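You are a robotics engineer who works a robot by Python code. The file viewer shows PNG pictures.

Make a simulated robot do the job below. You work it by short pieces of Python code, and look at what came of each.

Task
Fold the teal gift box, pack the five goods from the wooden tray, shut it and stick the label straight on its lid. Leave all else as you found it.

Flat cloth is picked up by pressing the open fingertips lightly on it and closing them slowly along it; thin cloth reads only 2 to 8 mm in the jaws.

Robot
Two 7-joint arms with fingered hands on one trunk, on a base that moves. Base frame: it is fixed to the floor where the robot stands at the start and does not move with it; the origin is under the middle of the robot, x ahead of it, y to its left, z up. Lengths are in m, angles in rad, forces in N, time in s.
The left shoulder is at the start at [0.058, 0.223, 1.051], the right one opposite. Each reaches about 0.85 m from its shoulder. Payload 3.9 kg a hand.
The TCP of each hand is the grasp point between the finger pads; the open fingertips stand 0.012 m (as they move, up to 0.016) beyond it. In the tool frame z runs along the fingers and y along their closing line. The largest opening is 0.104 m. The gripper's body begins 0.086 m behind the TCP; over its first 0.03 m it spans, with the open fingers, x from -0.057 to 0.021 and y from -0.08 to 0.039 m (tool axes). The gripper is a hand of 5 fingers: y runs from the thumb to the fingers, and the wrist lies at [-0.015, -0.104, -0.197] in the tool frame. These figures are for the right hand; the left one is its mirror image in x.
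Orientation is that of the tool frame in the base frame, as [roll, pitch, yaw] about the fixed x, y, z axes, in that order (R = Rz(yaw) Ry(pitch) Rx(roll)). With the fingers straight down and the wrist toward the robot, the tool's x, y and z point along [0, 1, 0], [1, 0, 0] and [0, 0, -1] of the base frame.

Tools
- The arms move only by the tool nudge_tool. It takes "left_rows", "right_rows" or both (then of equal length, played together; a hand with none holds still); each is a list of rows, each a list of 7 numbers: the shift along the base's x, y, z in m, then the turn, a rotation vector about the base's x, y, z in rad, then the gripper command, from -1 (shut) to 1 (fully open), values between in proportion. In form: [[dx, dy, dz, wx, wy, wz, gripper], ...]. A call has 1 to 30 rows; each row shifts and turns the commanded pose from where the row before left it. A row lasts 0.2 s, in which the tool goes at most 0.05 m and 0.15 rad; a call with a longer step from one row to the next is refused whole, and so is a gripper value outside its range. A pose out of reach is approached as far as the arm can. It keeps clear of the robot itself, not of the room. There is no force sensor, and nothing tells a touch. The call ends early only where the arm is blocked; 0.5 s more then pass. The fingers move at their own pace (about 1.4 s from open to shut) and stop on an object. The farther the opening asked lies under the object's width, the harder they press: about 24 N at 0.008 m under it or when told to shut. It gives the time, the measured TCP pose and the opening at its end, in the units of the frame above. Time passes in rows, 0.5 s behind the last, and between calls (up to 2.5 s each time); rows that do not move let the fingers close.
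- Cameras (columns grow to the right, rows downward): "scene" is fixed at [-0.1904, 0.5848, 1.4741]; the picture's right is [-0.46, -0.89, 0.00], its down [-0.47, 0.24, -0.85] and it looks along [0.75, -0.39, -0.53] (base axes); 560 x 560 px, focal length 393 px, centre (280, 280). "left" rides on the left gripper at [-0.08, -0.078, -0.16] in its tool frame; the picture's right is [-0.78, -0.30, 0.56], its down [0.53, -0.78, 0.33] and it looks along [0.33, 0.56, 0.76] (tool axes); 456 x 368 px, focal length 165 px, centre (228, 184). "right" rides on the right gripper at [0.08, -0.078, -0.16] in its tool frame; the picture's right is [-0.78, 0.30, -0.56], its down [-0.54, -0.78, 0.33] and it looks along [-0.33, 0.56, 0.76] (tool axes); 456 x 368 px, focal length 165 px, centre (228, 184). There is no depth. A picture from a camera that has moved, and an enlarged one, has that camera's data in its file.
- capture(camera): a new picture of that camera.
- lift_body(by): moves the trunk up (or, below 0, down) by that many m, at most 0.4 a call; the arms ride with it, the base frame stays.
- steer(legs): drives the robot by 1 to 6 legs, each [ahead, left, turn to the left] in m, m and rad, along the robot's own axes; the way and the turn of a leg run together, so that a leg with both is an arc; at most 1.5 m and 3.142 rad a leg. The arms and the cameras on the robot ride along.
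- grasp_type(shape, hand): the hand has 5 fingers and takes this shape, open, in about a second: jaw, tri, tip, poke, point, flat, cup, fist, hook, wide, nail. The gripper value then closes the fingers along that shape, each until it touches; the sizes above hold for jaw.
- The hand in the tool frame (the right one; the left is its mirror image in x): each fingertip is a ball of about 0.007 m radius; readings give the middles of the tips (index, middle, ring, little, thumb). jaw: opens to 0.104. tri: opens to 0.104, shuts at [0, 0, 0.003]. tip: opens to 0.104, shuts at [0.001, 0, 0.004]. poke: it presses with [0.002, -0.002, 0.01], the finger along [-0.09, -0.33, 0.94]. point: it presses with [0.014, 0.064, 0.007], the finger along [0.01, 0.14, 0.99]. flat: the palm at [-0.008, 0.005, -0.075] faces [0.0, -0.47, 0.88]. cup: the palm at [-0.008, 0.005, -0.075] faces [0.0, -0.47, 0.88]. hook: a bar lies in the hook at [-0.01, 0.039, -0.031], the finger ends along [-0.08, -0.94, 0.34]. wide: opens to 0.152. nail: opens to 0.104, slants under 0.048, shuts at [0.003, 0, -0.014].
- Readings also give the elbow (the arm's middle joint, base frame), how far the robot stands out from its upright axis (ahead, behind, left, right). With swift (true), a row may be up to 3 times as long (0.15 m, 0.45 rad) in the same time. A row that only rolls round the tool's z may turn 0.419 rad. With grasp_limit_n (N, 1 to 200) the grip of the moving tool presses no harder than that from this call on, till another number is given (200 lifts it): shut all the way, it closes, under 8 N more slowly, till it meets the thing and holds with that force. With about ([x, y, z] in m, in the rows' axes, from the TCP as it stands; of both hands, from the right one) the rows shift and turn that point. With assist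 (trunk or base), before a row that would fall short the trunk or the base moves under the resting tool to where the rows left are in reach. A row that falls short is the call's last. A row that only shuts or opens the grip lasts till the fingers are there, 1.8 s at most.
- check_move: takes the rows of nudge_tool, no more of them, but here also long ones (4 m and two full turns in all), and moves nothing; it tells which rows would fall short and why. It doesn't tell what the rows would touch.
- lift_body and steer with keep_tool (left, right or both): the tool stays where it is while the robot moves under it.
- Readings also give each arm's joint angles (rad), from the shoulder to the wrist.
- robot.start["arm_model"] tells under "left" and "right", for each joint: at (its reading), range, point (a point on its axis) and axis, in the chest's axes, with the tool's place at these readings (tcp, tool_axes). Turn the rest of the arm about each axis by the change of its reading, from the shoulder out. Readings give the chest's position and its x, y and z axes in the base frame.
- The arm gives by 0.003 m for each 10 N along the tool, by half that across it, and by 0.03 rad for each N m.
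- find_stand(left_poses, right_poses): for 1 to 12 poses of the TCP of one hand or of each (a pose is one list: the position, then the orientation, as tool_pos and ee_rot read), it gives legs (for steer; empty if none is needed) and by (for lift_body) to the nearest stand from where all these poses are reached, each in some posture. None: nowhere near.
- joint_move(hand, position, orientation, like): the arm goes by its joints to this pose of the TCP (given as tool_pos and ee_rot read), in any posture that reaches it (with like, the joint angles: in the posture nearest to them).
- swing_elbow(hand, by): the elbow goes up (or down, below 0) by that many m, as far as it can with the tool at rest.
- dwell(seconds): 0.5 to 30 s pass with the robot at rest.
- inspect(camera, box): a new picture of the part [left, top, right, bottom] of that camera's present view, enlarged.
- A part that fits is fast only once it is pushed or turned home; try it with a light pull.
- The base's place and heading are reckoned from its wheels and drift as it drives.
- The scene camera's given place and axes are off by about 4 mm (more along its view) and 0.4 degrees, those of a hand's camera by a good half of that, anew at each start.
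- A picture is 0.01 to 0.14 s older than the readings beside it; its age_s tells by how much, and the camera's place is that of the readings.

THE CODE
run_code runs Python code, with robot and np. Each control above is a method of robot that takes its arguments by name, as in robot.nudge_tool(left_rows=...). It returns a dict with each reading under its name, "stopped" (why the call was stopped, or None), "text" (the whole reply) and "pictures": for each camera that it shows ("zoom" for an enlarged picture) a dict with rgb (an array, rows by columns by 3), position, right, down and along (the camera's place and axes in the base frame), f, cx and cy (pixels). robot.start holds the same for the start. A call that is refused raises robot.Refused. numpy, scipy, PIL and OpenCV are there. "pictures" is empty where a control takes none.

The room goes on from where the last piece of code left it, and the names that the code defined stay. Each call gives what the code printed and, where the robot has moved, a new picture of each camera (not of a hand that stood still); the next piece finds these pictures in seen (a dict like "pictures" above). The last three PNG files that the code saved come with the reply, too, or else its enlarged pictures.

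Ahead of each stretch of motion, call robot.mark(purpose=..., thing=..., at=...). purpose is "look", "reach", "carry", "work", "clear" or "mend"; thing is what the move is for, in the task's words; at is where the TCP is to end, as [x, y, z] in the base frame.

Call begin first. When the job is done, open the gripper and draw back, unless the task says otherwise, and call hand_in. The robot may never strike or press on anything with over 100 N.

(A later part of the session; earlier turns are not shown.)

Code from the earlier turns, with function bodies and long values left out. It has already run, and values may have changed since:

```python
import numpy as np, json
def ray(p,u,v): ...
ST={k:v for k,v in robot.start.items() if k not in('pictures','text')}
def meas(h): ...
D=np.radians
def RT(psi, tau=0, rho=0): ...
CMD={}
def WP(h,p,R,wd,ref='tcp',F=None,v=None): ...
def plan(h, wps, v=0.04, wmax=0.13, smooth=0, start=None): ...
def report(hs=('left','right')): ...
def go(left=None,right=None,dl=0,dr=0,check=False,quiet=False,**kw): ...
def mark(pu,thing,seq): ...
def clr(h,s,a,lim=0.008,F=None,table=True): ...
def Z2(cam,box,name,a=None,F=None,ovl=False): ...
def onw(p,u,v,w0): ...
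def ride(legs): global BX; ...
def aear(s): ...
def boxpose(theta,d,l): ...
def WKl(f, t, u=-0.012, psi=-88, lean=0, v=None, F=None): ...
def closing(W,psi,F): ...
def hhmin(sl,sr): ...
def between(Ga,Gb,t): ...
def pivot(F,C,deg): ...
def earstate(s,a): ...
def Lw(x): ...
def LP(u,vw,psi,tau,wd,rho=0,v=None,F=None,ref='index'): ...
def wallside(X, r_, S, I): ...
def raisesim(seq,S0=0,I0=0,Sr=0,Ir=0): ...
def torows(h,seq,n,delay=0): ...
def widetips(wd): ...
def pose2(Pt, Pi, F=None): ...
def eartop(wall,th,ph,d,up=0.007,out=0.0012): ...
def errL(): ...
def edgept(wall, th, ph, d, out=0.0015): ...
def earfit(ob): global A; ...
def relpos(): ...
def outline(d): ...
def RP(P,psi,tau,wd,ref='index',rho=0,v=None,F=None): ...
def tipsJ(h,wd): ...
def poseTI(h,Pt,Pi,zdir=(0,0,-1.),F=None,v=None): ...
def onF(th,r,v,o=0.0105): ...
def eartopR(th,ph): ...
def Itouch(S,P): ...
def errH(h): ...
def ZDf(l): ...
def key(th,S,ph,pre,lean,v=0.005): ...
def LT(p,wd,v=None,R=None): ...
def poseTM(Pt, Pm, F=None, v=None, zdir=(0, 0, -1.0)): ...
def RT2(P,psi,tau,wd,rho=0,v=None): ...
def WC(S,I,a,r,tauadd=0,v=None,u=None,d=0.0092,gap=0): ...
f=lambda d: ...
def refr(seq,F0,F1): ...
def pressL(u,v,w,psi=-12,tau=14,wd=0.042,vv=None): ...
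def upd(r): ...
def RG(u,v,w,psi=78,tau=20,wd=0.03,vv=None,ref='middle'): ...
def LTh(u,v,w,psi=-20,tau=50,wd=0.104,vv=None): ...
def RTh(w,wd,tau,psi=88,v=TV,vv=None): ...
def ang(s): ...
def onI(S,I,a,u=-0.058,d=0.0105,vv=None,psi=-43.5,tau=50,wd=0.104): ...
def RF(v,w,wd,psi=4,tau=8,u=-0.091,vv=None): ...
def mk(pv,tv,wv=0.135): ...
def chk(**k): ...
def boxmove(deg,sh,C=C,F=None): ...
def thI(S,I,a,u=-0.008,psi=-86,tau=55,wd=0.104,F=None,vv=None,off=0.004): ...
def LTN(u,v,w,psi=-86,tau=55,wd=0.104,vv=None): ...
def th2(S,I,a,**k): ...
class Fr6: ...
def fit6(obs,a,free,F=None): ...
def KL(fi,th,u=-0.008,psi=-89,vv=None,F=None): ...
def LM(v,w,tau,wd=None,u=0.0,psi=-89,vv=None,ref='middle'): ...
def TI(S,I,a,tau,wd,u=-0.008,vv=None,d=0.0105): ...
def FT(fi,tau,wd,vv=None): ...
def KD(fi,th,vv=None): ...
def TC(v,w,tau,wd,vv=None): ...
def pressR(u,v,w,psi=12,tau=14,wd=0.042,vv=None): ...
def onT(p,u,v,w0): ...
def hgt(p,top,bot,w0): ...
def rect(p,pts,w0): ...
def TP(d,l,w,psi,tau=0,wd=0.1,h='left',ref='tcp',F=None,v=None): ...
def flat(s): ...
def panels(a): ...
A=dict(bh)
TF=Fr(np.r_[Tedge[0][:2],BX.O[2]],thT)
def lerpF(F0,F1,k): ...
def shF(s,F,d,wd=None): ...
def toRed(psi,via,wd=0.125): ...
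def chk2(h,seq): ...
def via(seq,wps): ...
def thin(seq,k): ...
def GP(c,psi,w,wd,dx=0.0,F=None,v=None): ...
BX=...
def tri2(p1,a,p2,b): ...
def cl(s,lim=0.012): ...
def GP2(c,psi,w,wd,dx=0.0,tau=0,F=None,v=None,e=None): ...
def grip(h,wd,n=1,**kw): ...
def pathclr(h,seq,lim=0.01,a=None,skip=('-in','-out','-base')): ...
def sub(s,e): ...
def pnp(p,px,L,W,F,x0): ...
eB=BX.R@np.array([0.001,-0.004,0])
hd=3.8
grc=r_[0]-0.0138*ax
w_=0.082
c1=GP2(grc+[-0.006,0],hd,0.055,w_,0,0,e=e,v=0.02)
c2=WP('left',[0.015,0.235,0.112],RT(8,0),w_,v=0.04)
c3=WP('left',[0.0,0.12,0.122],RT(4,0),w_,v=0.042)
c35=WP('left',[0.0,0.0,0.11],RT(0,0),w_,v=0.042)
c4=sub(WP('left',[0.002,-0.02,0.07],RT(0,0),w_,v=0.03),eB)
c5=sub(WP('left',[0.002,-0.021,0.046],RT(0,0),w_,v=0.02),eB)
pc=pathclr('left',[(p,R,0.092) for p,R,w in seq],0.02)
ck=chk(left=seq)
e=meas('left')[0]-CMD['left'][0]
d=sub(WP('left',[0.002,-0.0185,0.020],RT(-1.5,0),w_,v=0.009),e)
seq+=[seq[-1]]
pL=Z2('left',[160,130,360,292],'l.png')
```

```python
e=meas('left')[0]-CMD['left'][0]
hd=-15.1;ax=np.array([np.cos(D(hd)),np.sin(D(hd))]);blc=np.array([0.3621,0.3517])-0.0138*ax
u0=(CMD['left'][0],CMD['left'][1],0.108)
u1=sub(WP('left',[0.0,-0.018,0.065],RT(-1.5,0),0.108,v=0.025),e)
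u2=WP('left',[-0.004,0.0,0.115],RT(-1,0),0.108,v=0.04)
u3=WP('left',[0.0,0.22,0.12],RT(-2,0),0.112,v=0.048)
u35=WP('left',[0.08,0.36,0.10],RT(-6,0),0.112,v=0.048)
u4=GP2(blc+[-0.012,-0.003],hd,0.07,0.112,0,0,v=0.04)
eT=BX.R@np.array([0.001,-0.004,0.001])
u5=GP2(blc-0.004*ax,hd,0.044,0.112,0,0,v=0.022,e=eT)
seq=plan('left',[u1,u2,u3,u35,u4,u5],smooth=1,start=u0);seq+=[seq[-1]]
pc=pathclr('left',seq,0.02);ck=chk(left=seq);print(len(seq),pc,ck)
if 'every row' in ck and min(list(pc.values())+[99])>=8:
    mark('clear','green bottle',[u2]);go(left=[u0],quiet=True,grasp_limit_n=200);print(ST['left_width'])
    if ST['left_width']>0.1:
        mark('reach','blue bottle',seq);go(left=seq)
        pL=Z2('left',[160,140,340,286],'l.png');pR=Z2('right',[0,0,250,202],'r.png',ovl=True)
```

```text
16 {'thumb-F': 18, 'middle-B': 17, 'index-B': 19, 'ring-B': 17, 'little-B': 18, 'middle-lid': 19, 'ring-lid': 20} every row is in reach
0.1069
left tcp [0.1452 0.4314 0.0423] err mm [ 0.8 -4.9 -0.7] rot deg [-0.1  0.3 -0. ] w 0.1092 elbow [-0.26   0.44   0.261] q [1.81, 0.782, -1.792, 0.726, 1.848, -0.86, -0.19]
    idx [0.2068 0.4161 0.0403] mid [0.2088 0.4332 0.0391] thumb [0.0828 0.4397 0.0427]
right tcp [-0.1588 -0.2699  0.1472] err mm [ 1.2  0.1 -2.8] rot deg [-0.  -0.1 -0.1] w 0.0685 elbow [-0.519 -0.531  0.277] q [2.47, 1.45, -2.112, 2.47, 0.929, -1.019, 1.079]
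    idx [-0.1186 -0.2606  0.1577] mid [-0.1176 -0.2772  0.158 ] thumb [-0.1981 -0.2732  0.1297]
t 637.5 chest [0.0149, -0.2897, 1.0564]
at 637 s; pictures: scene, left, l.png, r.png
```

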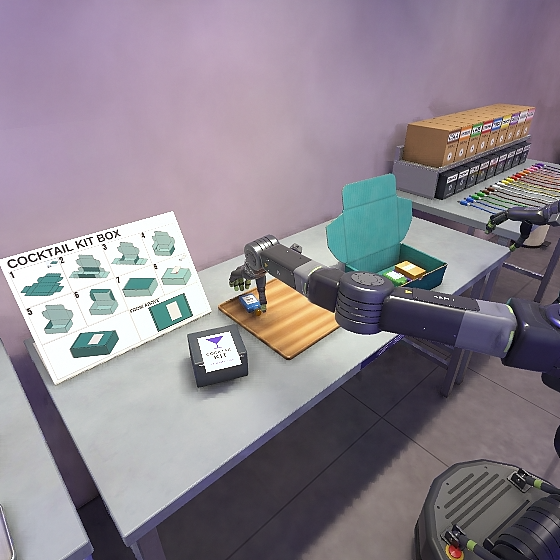

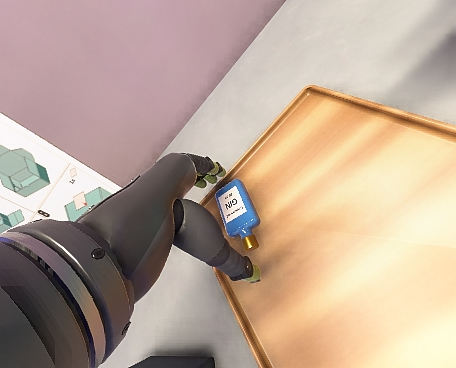

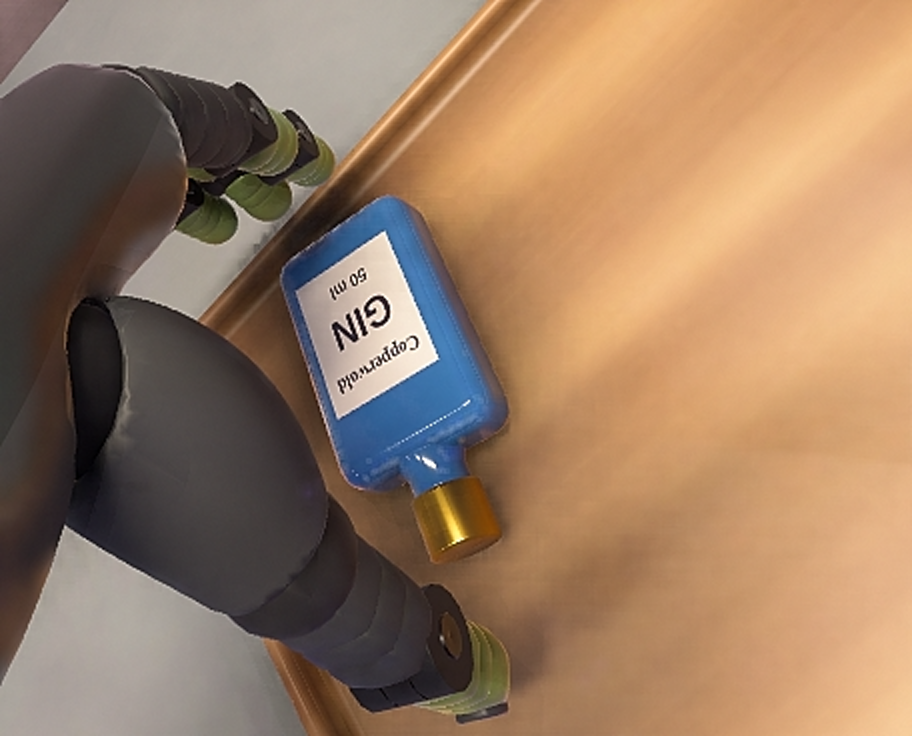

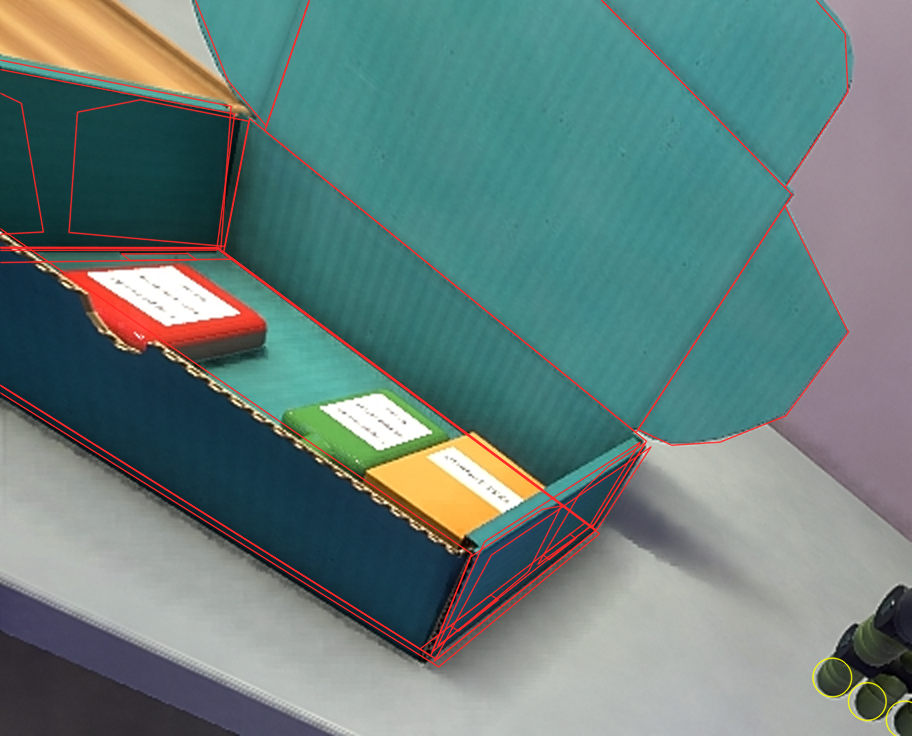

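```python
r_=rect(pL,[(295,290),(339,419),(439,360),(384,230)],0.025);print('blue',r_, np.round(onT(pL,470,549,0.015),4))
hd=-14.8;ax=np.array([np.cos(D(hd)),np.sin(D(hd))]);blc=r_[0]-0.0138*ax
print('green in box',np.round([onw(pR,*q,0.0215) for q in [(386,393),(433,431),(370,450),(322,410)]],4).tolist())
e=meas('left')[0]-CMD['left'][0]
g1=GP2(blc-0.004*ax,hd,0.028,0.112,0,0,e=e,v=0.012)
g2=GP2(blc-0.017*ax,hd,0.027,0.112,0,0,e=e,v=0.008)
g3=GP2(blc-0.024*ax,hd,0.018,0.112,0,0,e=e,v=0.008)
seq=plan('left',[g1,g2,g3]);seq+=[seq[-1]]
print(len(seq),chk(left=seq))
go(left=seq,quiet=True);m=TF.b(meas('left')[0]);print(np.round(m,4),np.round(errH('left')*1e3,1),ST['left_fingertips'])
pL=Z2('left',[160,140,340,286],'l.png');pS=Z2('scene',[215,265,295,345],'s.png')
```

```text
blue (array([0.3636, 0.3515]), np.float64(0.0403), np.float64(0.0315), np.float64(-14.4)) [0.3055 0.3659 0.015 ]
green in box [[0.0412, -0.0025, 0.0215], [0.0385, -0.0334, 0.0215], [-0.0074, -0.0315, 0.0215], [-0.0035, -0.0027, 0.0215]]
6 every row is in reach
[0.3269 0.362  0.0183] [ 0.6 -4.1 -0.4] [[-0.0055, 0.0621, -0.0002], [0.0108, 0.0628, 0.0029], [0.0269, 0.0641, -0.0021], [0.0431, 0.0611, -0.0214], [0.0, -0.0637, 0.0]]
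at 639 s; pictures: scene, left, l.png, s.png
```

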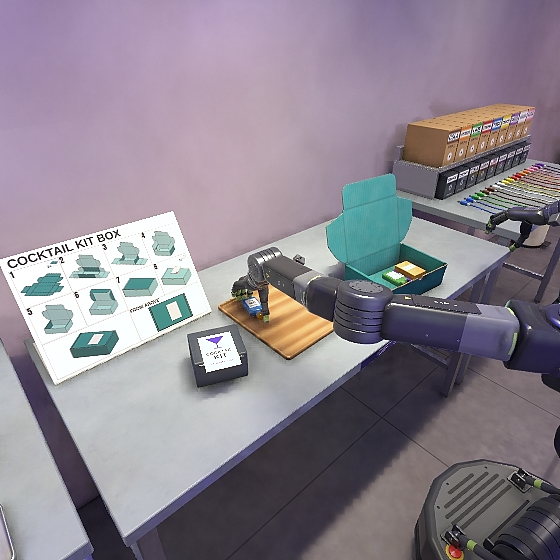

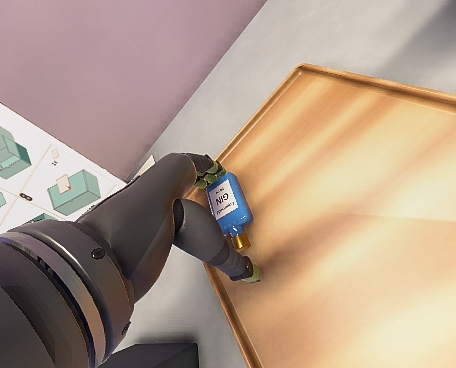

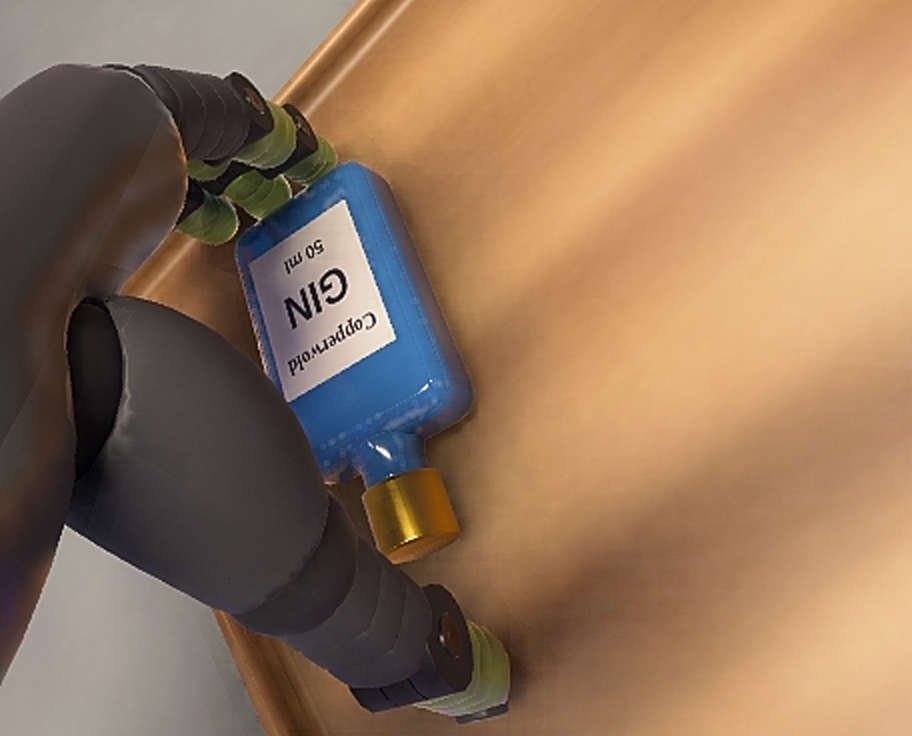

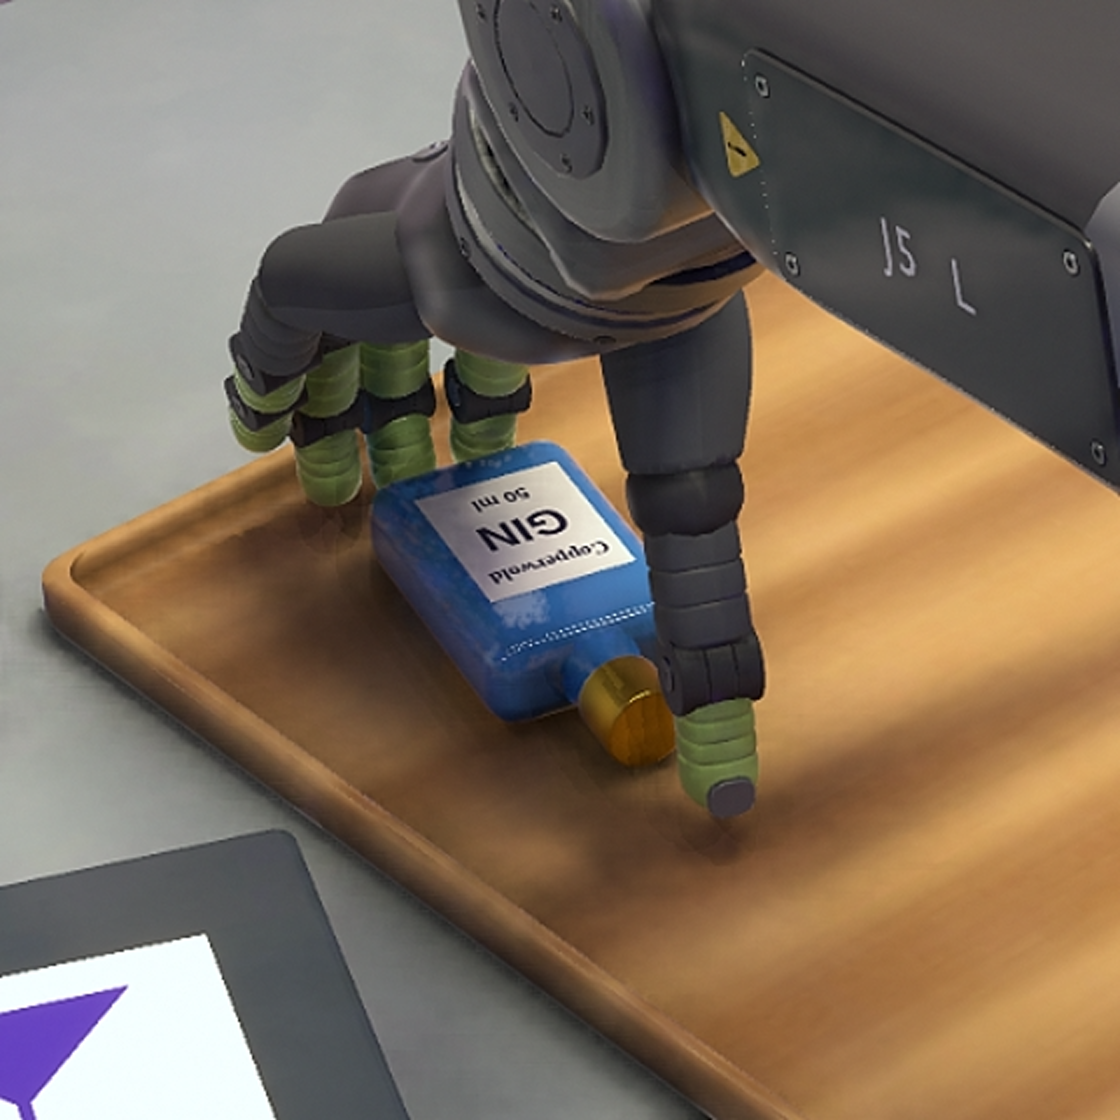

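```python
r_=rect(pL,[(247,263),(289,402),(396,340),(344,199)],0.025);cap=onT(pL,424,552,0.015);nx=np.array([-ax[1],ax[0]])
print(r_,np.round(cap,4),'dx label',round((r_[0]-m[:2])@nx,4),'dx cap',round((cap[:2]-m[:2])@nx,4))
if abs((cap[:2]-m[:2])@nx)<0.003:
    s=(CMD['left'][0]+np.array([0,0,-0.001])+TF.R@np.r_[0.002*ax,0],CMD['left'][1],0.104)
    go(left=[s],quiet=True,grasp_limit_n=18)
    grip('left',0.082,grasp_limit_n=18);print(ST['left_width'],ST['left_fingertips'],np.round(TF.b(meas('left')[0]),4))
    pL=Z2('left',[160,140,340,286],'l.png')
```

```text
(array([0.3469, 0.3586]), np.float64(0.0404), np.float64(0.0316), np.float64(-14.9)) [0.2882 0.3743 0.015 ] dx label 0.0018 dx cap 0.0021
0.0927 [[-0.0059, 0.0562, 0.0026], [0.0115, 0.0546, 0.0039], [0.0285, 0.0542, -0.0003], [0.0433, 0.0497, -0.0156], [-0.001, -0.0493, 0.0041]] [0.3288 0.3615 0.0185]
at 641 s; pictures: scene, left, l.png
```

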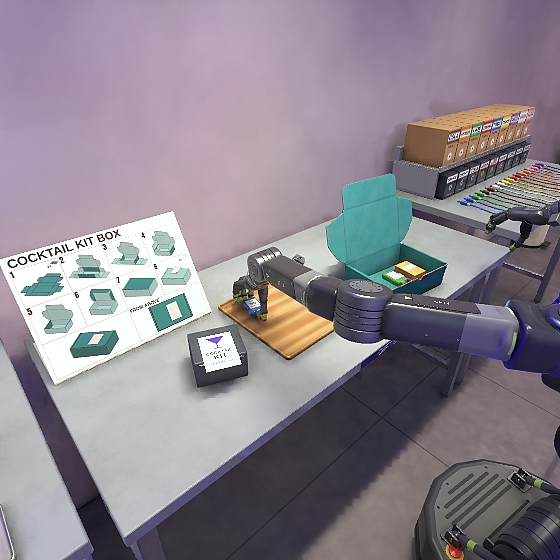

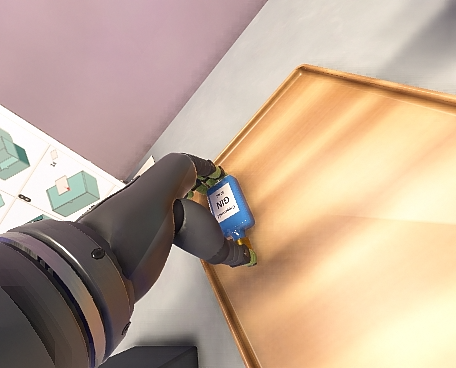

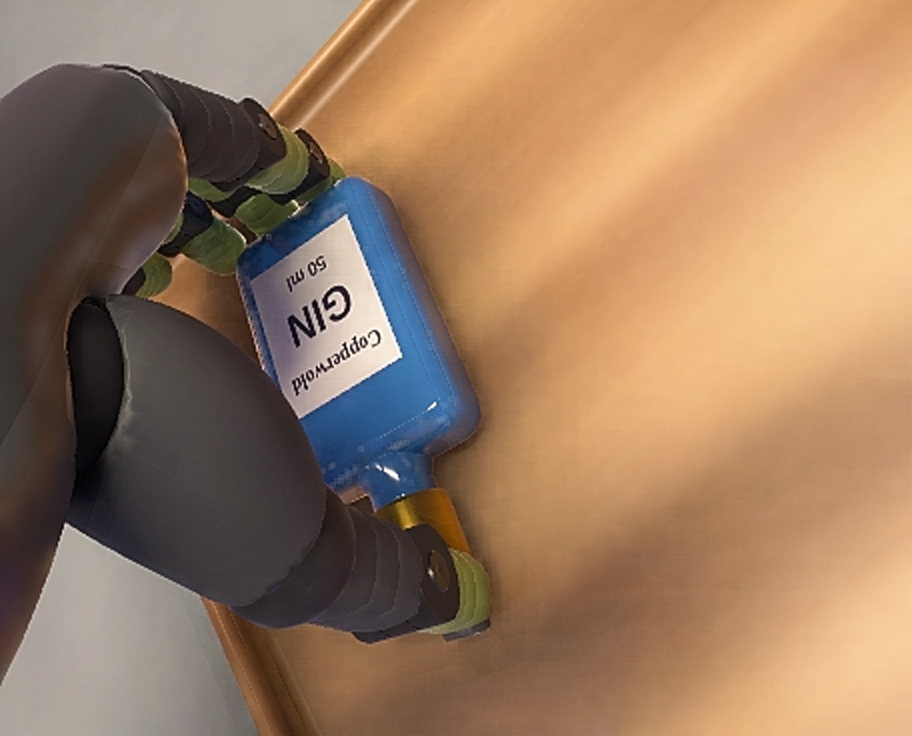

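```python
w_=0.082
c1=GP2(m[:2]+[-0.006,0],hd,0.052,w_,0,0,e=e,v=0.02)
c15=WP('left',[0.06,0.37,0.095],RT(-6,0),w_,v=0.04)
c2=WP('left',[0.0,0.24,0.12],RT(-2,0),w_,v=0.042)
c35=WP('left',[-0.002,0.045,0.115],RT(0,0),w_,v=0.042)
c4=sub(WP('left',[0.001,0.026,0.07],RT(0,0),w_,v=0.03),eB)
c5=sub(WP('left',[0.001,0.024,0.044],RT(0,0),w_,v=0.02),eB)
seq=plan('left',[c1,c15,c2,c35,c4,c5],smooth=1);seq+=[seq[-1]]
pc=pathclr('left',[(p,R,0.092) for p,R,w in seq],0.02);ck=chk(left=seq);print(len(seq),pc,ck)
if 'every row' in ck and min(list(pc.values())+[99])>=10:
    mark('carry','blue bottle',[WP('left',[0.001,0.025,0.018],RT(0,0),w_)]);go(left=seq)
    pL=Z2('left',[130,130,340,300],'l.png');pR=Z2('right',[20,40,180,169],'r.png')
```

```text
17 {} every row is in reach
left tcp [0.0009 0.0248 0.0439] err mm [ 0.9 -3.2 -0.1] rot deg [ 0.1  0.1 -0.3] w 0.0943 elbow [-0.213  0.309  0.333] q [2.044, 0.339, -1.983, 1.646, 1.159, -1.136, 1.527]
    idx [0.0572 0.0195 0.0409] mid [0.0556 0.036  0.0399] thumb [-0.0484  0.0241  0.0399]
right tcp [-0.1579 -0.2726  0.147 ] err mm [ 2.1 -2.6 -3. ] rot deg [-0.  -0.1 -0.1] w 0.0685 elbow [-0.52  -0.532  0.278] q [2.478, 1.45, -2.107, 2.471, 0.939, -1.026, 1.075]
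    idx [-0.1177 -0.2634  0.1575] mid [-0.1167 -0.2799  0.1578] thumb [-0.1973 -0.276   0.1295]
t 645.6 chest [0.0169, -0.2923, 1.053]
at 646 s; pictures: scene, left, l.png, r.png
```

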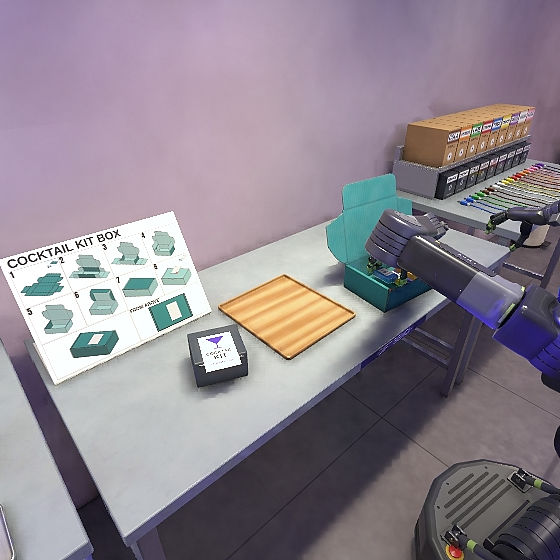

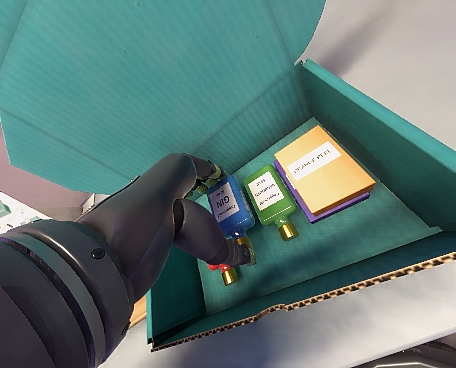

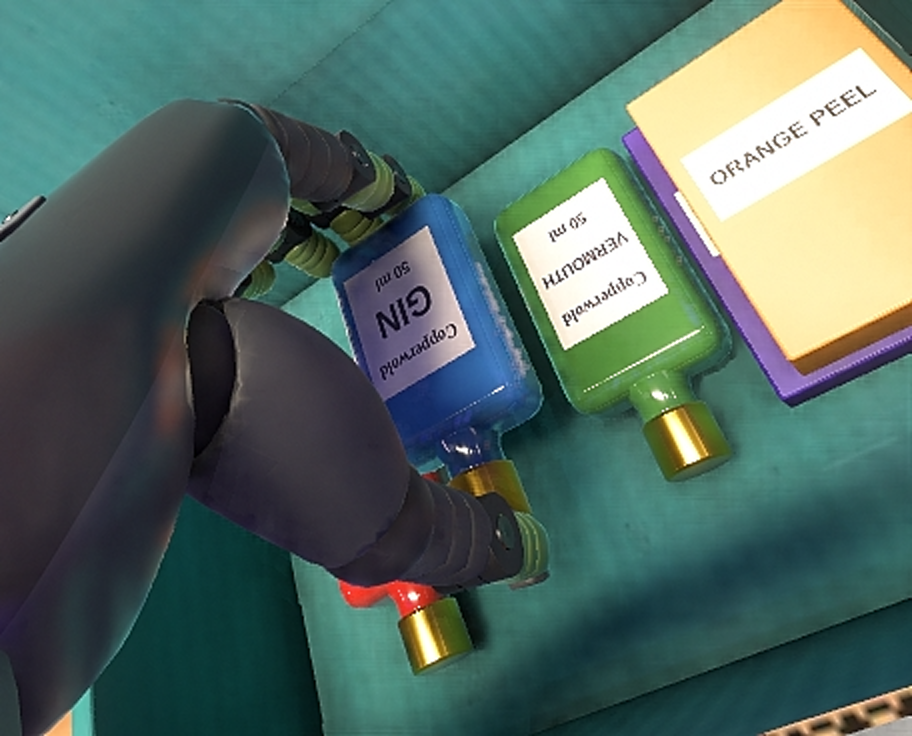

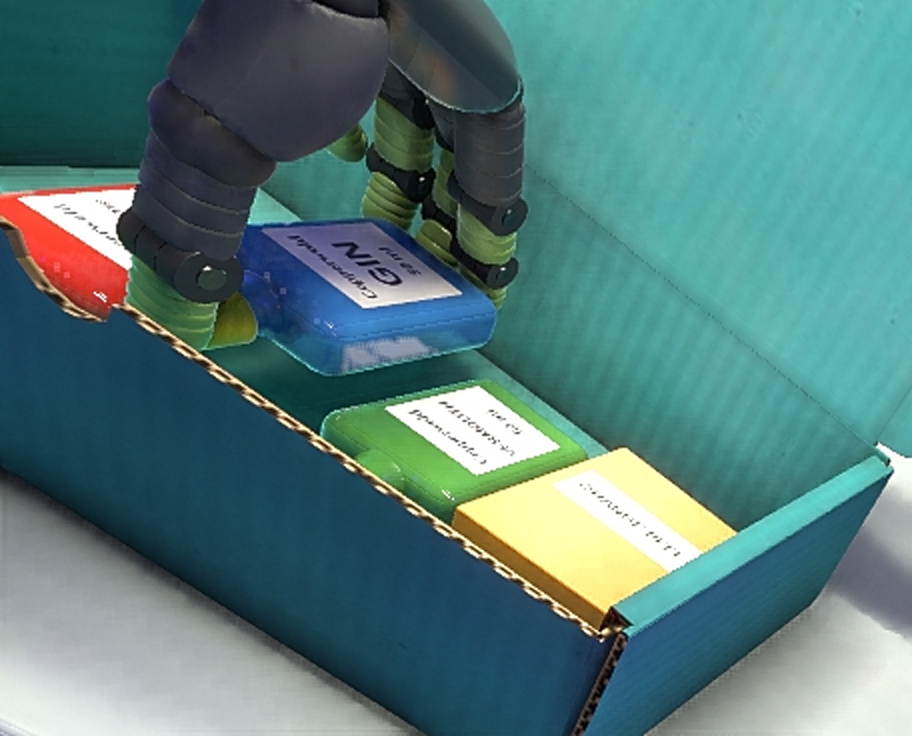

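```python
gq=np.array([onw(pL,*q,0.0215) for q in [(513,235),(565,351),(669,291),(604,177)]]);print('green',np.round(gq.mean(0),4),np.round(gq[:,1],4))
b=pnp(pL,[(343,285),(385,401),(474,347),(426,226)],0.040,0.032,BX,[0.015,0.026,0.05,0,0,0]);print('blue',b)
e=meas('left')[0]-CMD['left'][0];mb=BX.b(meas('left')[0])
tv=(gq.mean(0)[1]+0.0735)/2-(b[0][1]-mb[1]);print(round(tv,4))
wt=0.0215+(mb[2]-b[0][2])+0.0005;print(round(wt,4))
d=sub(WP('left',[0.0,tv+0.0008,np.clip(wt,0.015,0.021)],RT(0,0),w_,v=0.009),e)
seq=plan('left',[d]);seq+=[seq[-1]]
go(left=seq,quiet=True);print(np.round(BX.b(meas('left')[0]),4),np.round(errH('left')*1e3,1),ST['left_width'])
pL=Z2('left',[130,130,340,300],'l.png');pR=Z2('right',[20,40,180,169],'r.png')
```

```text
green [ 0.0143 -0.0206  0.0215] [-0.0049 -0.0041 -0.0363 -0.0371]
blue (array([ 0.0194,  0.0277,  0.0434, -0.0854, -3.7451,  0.0097]), np.float64(1.18))
0.0235
0.0225
[0.002  0.0248 0.0306] [ 2.9 -2.7  9.5] 0.0928
at 647 s; pictures: scene, left, l.png, r.png
```

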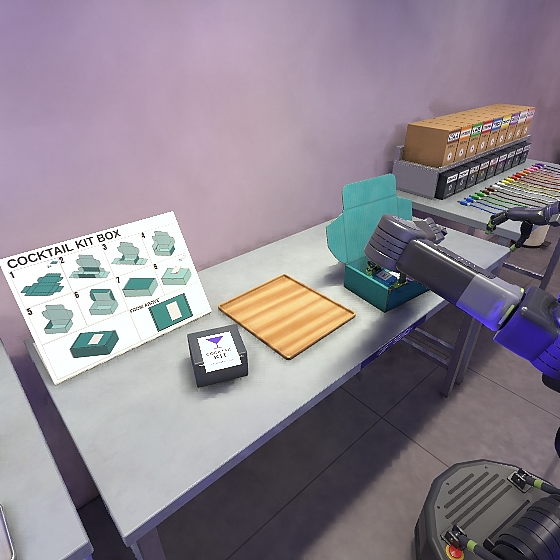

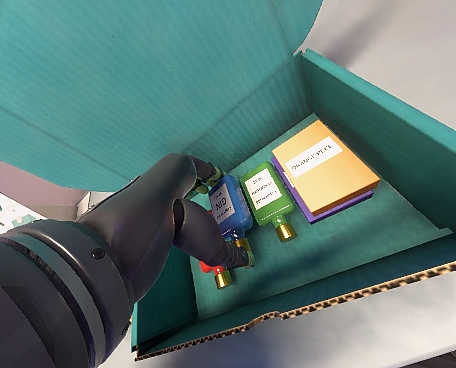

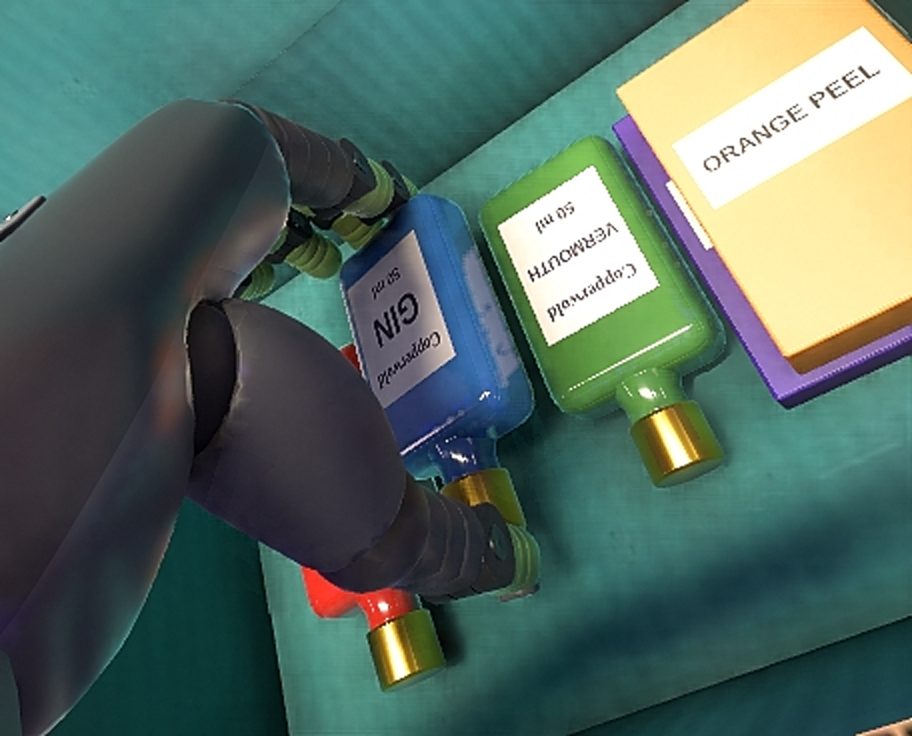

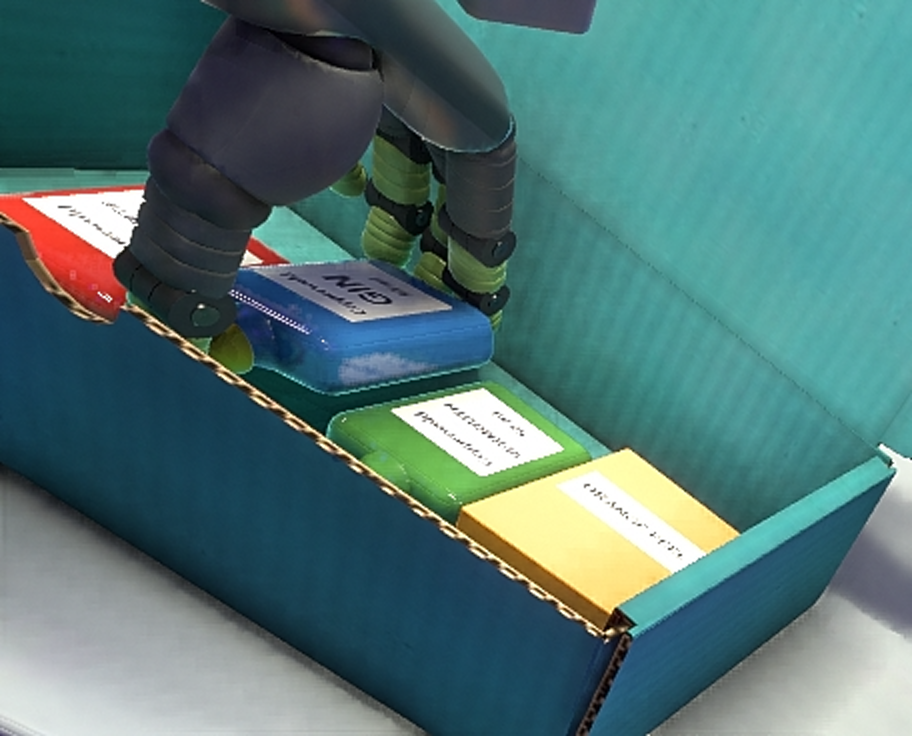

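```python
gq=np.array([onw(pL,*q,0.0215) for q in [(497,224),(549,346),(659,286),(592,165)]]);print('green',np.round(gq.mean(0),4),np.round(gq[:,1],4))
b=pnp(pL,[(348,288),(386,407),(456,355),(414,230)],0.040,0.032,BX,[0.015,0.026,0.035,-10,0,0]);print('blue',b)
print('red cap',np.round(onw(pL,414,681,0.011),4))
print('R: green',np.round([onw(pR,*q,0.0215) for q in [(498,388),(564,446),(468,475),(392,407)]],4).tolist())
bR=pnp(pR,[(368,260),(272,278),(347,321),(452,307)],0.040,0.032,BX,[0.015,0.026,0.035,-10,0,0]);print('R blue',bR)
print(ST['left_fingertips'])
pR=Z2('right',[45,75,125,140],'r.png')
```

```text
green [ 0.0152 -0.0186  0.0215] [-0.0029 -0.0022 -0.0342 -0.035 ]
blue (array([  0.0208,   0.0325,   0.0316, -15.1195,  -4.5318,  -2.0246]), np.float64(1.06))
red cap [-0.0628  0.0717  0.011 ]
R: green [[0.0424, -0.0048, 0.0215], [0.0377, -0.0345, 0.0215], [-0.0073, -0.0328, 0.0215], [-0.0014, -0.0018, 0.0215]]
R blue (array([  0.0583,   0.0573,   0.0084, -13.2901,  -6.3882,  -4.1867]), np.float64(3.22))
[[-0.004, 0.0577, 0.0025], [0.0108, 0.054, 0.0039], [0.0285, 0.0542, -0.0003], [0.0433, 0.0509, -0.0163], [0.0021, -0.0504, 0.0025]]
at 647 s; pictures: r.png
```

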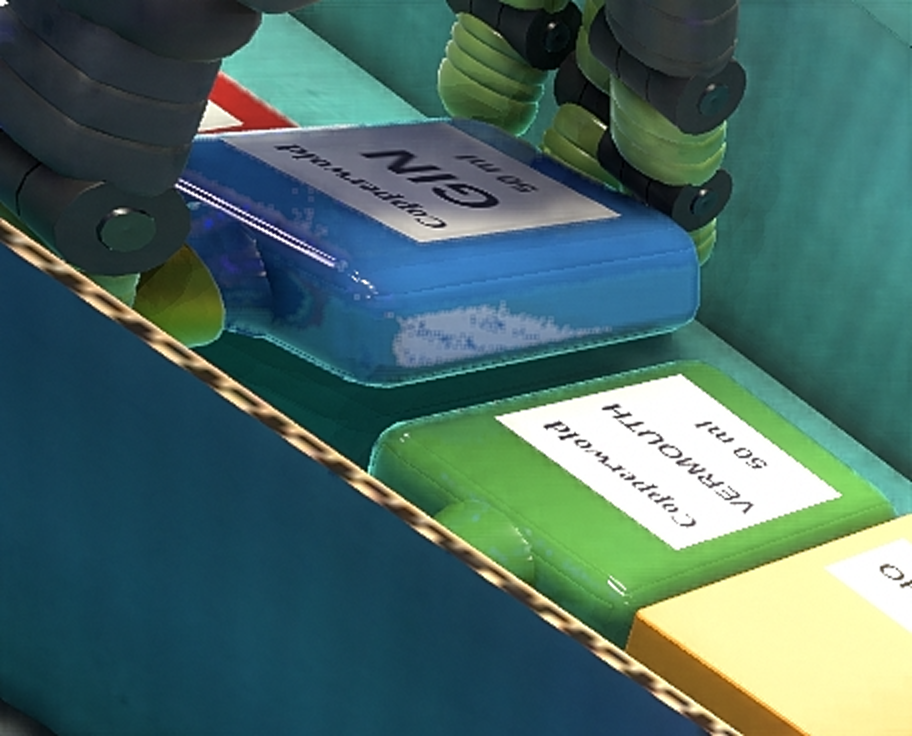

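```python
def tri3(p1,a,p2,b,F=None):
    F=F or BX
    o1,d1=ray(p1,a[0]/2,a[1]/2);o2,d2=ray(p2,b[0]/2,b[1]/2)
    t=np.linalg.lstsq(np.stack([d1,-d2],1),o2-o1,rcond=None)[0];x1=o1+t[0]*d1;x2=o2+t[1]*d2
    return np.round(F.b(x1),4),round(np.linalg.norm(x1-x2)*1e3,1)
for a,b in zip([(348,288),(386,407),(456,355),(414,230)],[(440,125),(222,139),(418,241),(621,214)]): print('blue',tri3(pL,a,pR,b))
for a,b in zip([(497,224),(549,346),(659,286),(592,165)],[(681,376),(495,417),(677,549),(842,495)]): print('green',tri3(pL,a,pR,b))
report(('left',))
p,R=meas('left');print(clr('left',(p,R,0.093),A,0.02,table=False))
pS=Z2('scene',[345,240,425,320],'s.png')
```

```text
blue (array([0.0392, 0.0455, 0.0326]), np.float64(0.5))
blue (array([-0.0033,  0.042 ,  0.0359]), np.float64(1.0))
blue (array([-0.004 ,  0.0144,  0.0425]), np.float64(1.1))
blue (array([0.0358, 0.0136, 0.0424]), np.float64(1.5))
green (array([ 0.0367, -0.0027,  0.0208]), np.float64(1.0))
green (array([-0.0056, -0.0026,  0.0229]), np.float64(1.4))
green (array([-0.006 , -0.0343,  0.0224]), np.float64(1.5))
green (array([ 0.0355, -0.035 ,  0.0213]), np.float64(1.2))
left tcp [0.002  0.0248 0.0306] err mm [ 2.9 -2.7  9.5] rot deg [-0.6 -0.6 -0. ] w 0.0928 elbow [-0.209  0.313  0.321] q [2.009, 0.337, -1.988, 1.641, 1.112, -1.119, 1.557]
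    idx [0.0597 0.0207 0.0288] mid [0.056  0.0355 0.0272] thumb [-0.0484  0.0269  0.0275]
t 646.9 chest [0.0138, -0.2914, 1.0545]
{'middle-base': 17, 'thumb-base': 18, 'index-base': 18, 'middle-B': 19, 'ring-B': 20, 'middle-in': 17, 'thumb-in': 18, 'index-in': 18, 'middle-out': 19, 'thumb-out': 20, 'index-out': 20}
at 647 s; pictures: s.png
```

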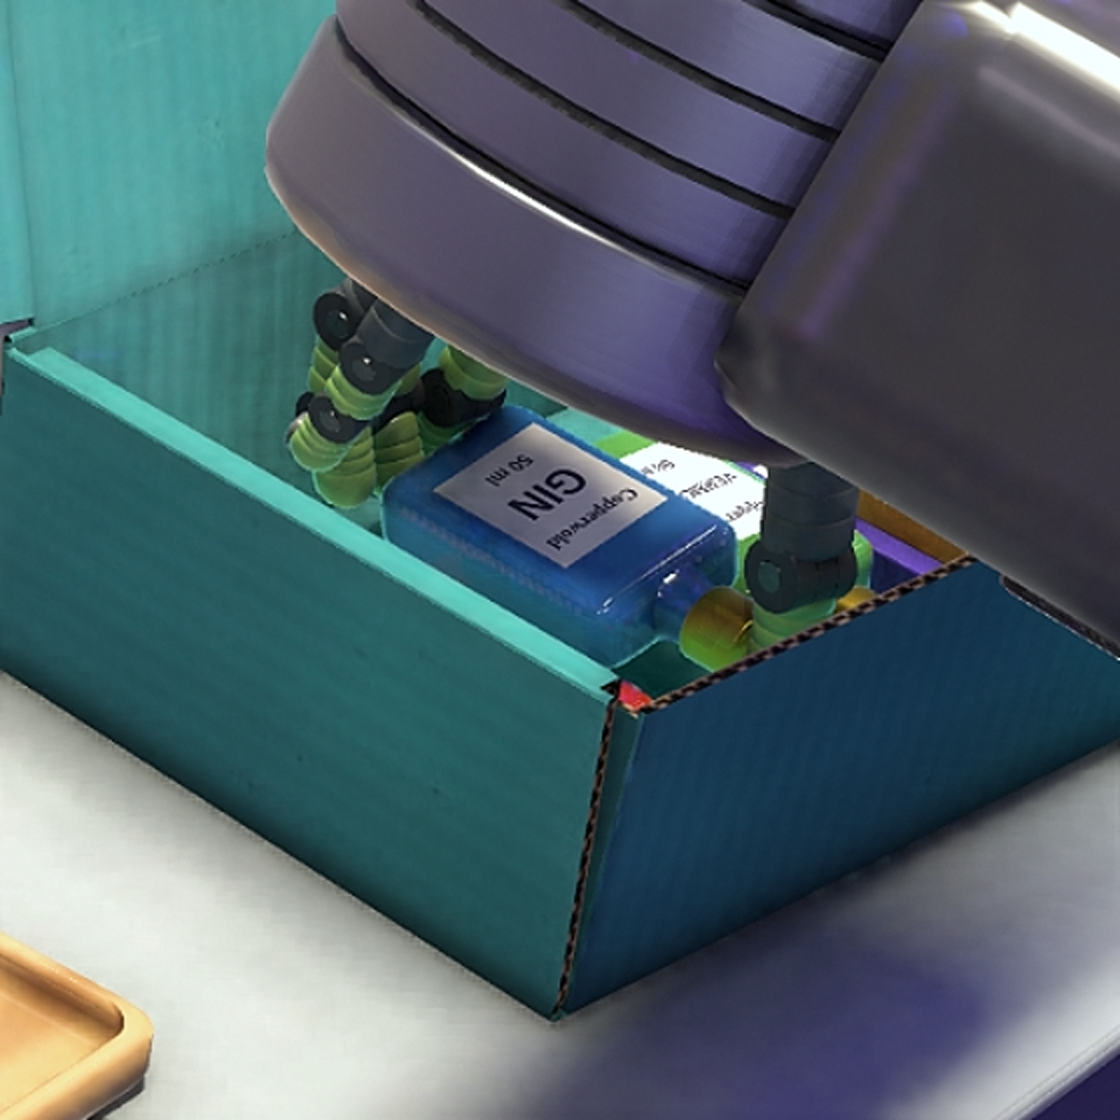

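```python
e=BX.R@np.array([0.001,-0.0035,0.0015])
d1=sub(WP('left',[0.0005,0.0275,0.031],RT(0,0),w_,v=0.012),e)
d2=sub(WP('left',[0.0005,0.030,0.029],RT(0,0),w_,v=0.004),e)
d3=sub(WP('left',[0.0005,0.0298,0.0185],RT(0,0),w_,v=0.006),e)
seq=plan('left',[d1,d2,d3]);seq+=[seq[-1]]
mark('mend','blue bottle',seq)
go(left=seq,quiet=True);print(np.round(BX.b(meas('left')[0]),4),np.round(errH('left')*1e3,1),ST['left_width'])
pL=Z2('left',[130,130,340,300],'l.png');pR=Z2('right',[35,70,135,151],'r.png')
```

```text
[0.0024 0.0298 0.0259] [ 2.9 -3.5  8.9] 0.0945
at 648 s; pictures: scene, left, l.png, r.png
```

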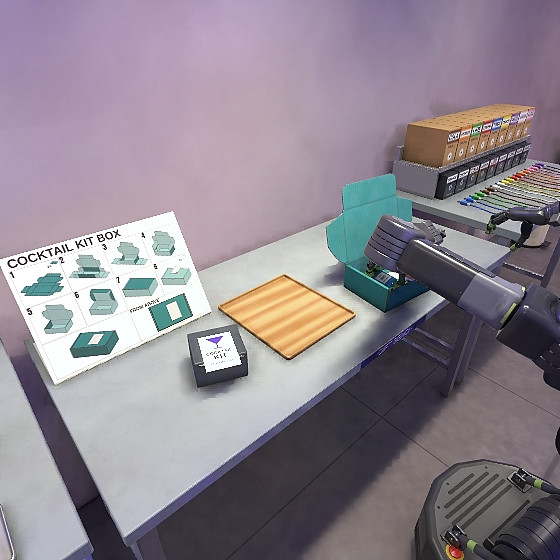

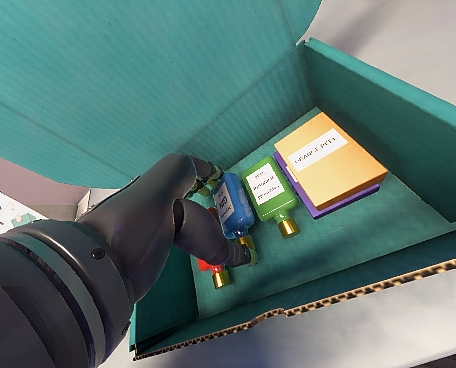

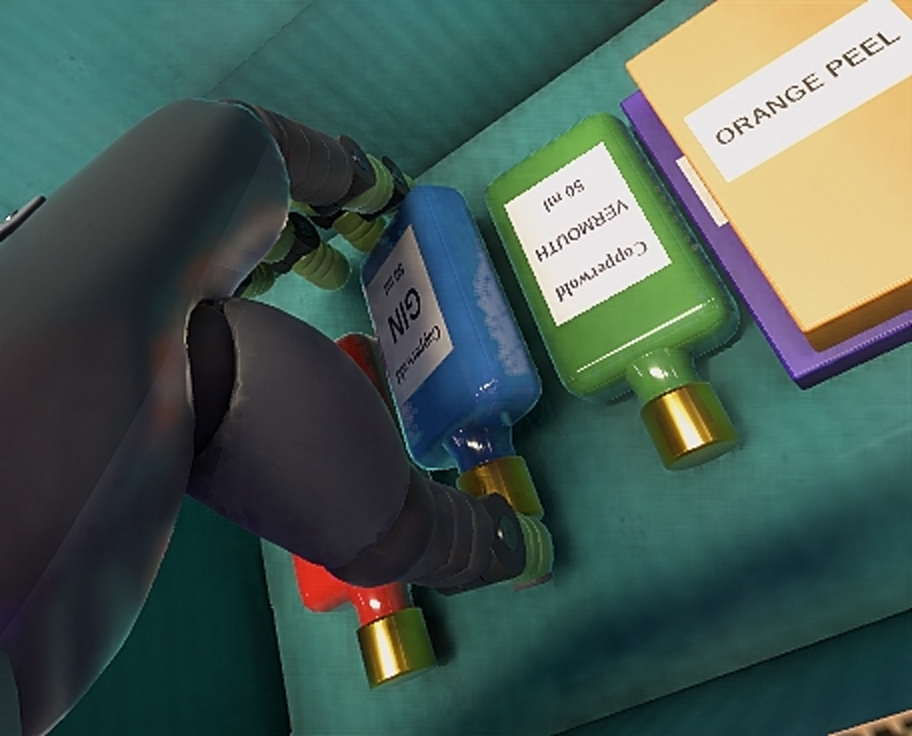

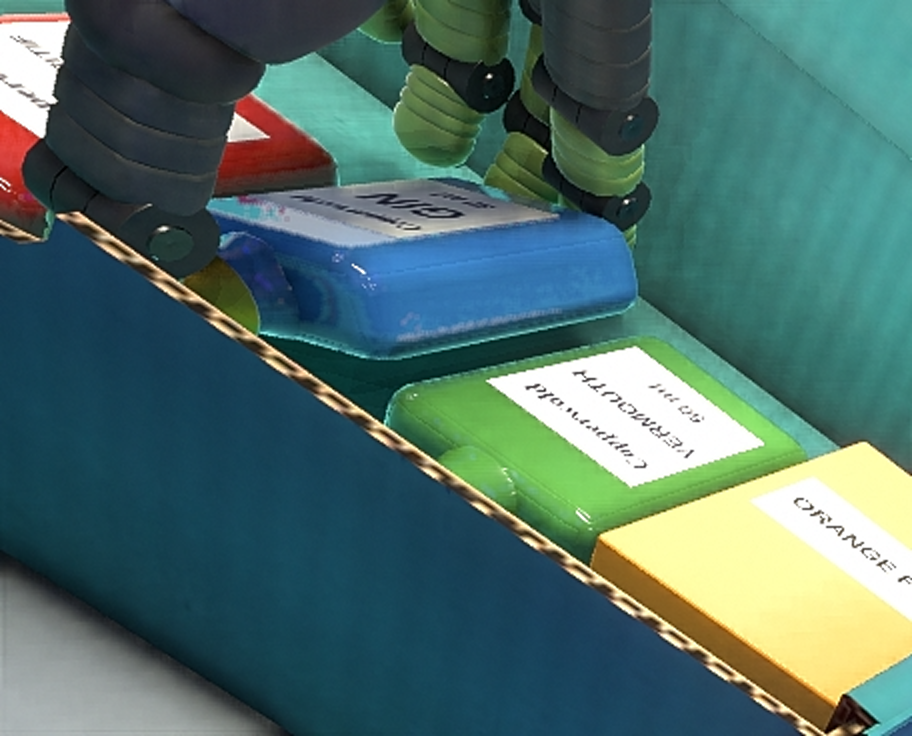

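```python
Bq=[]
for a,b in zip([(370,298),(404,403),(454,347),(411,225)],[(428,181),(242,197),(360,248),(560,212)]): x=tri3(pL,a,pR,b);Bq.append(x[0]);print('blue',x)
for a,b in zip([(505,204),(556,326),(671,263),(602,143)],[(637,347),(485,380),(636,487),(765,445)]): print('green',tri3(pL,a,pR,b))
print('red cap',np.round(onw(pL,402,678,0.011),4),ST['left_fingertips'])
Bq=np.array(Bq);c=Bq.mean(0);ey=(Bq[0]+Bq[1]-Bq[2]-Bq[3]);ey[0]=0;ey/=np.linalg.norm(ey);ez=np.array([0,-ey[2],ey[1]])
print('roll',np.degrees(np.arctan2(ey[2],ey[1])),[np.round((c+s*0.0215*ey-t*0.02*ez)[1:],4).tolist() for s in(1,-1) for t in (0,1)])
```

```text
blue (array([0.0269, 0.0399, 0.0312]), np.float64(2.1))
blue (array([-0.0038,  0.043 ,  0.0246]), np.float64(2.8))
blue (array([0.0001, 0.0207, 0.03  ]), np.float64(5.2))
blue (array([0.031 , 0.0143, 0.0431]), np.float64(0.2))
green (array([ 0.0323, -0.0067,  0.025 ]), np.float64(0.0))
green (array([-0.0067, -0.005 ,  0.0244]), np.float64(0.2))
green (array([-0.0076, -0.0365,  0.0243]), np.float64(1.0))
green (array([ 0.0322, -0.0374,  0.0236]), np.float64(0.6))
red cap [-0.0628  0.0747  0.011 ] [[-0.004, 0.0577, 0.0025], [0.0104, 0.0549, 0.0044], [0.027, 0.0489, 0.0009], [0.0433, 0.0509, -0.0163], [-0.0013, -0.0497, 0.0026]]
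roll -19.858153669555126 [[0.0497, 0.0249], [0.0429, 0.0061], [0.0093, 0.0395], [0.0025, 0.0207]]
at 648 s; pictures: none, as the robot has not moved
```

```python
d1=sub(WP('left',[0.0005,0.033,0.0275],RT(0,0),w_,v=0.010),e)
d2=sub(WP('left',[0.0005,0.0365,0.026],RT(0,0),w_,v=0.004),e)
d3=sub(WP('left',[0.0005,0.0365,0.0235],RT(0,0),w_,v=0.004),e)
seq=plan('left',[d1,d2,d3]);seq+=[seq[-1]]
go(left=seq,quiet=True);print(np.round(BX.b(meas('left')[0]),4),np.round(errH('left')*1e3,1),ST['left_width'])
pL=Z2('left',[130,130,340,300],'l.png');pR=Z2('right',[35,70,135,151],'r.png')
```

```text
[0.0007 0.035  0.0243] [ 1.2 -5.   2.3] 0.0938
at 649 s; pictures: scene, left, l.png, r.png
```

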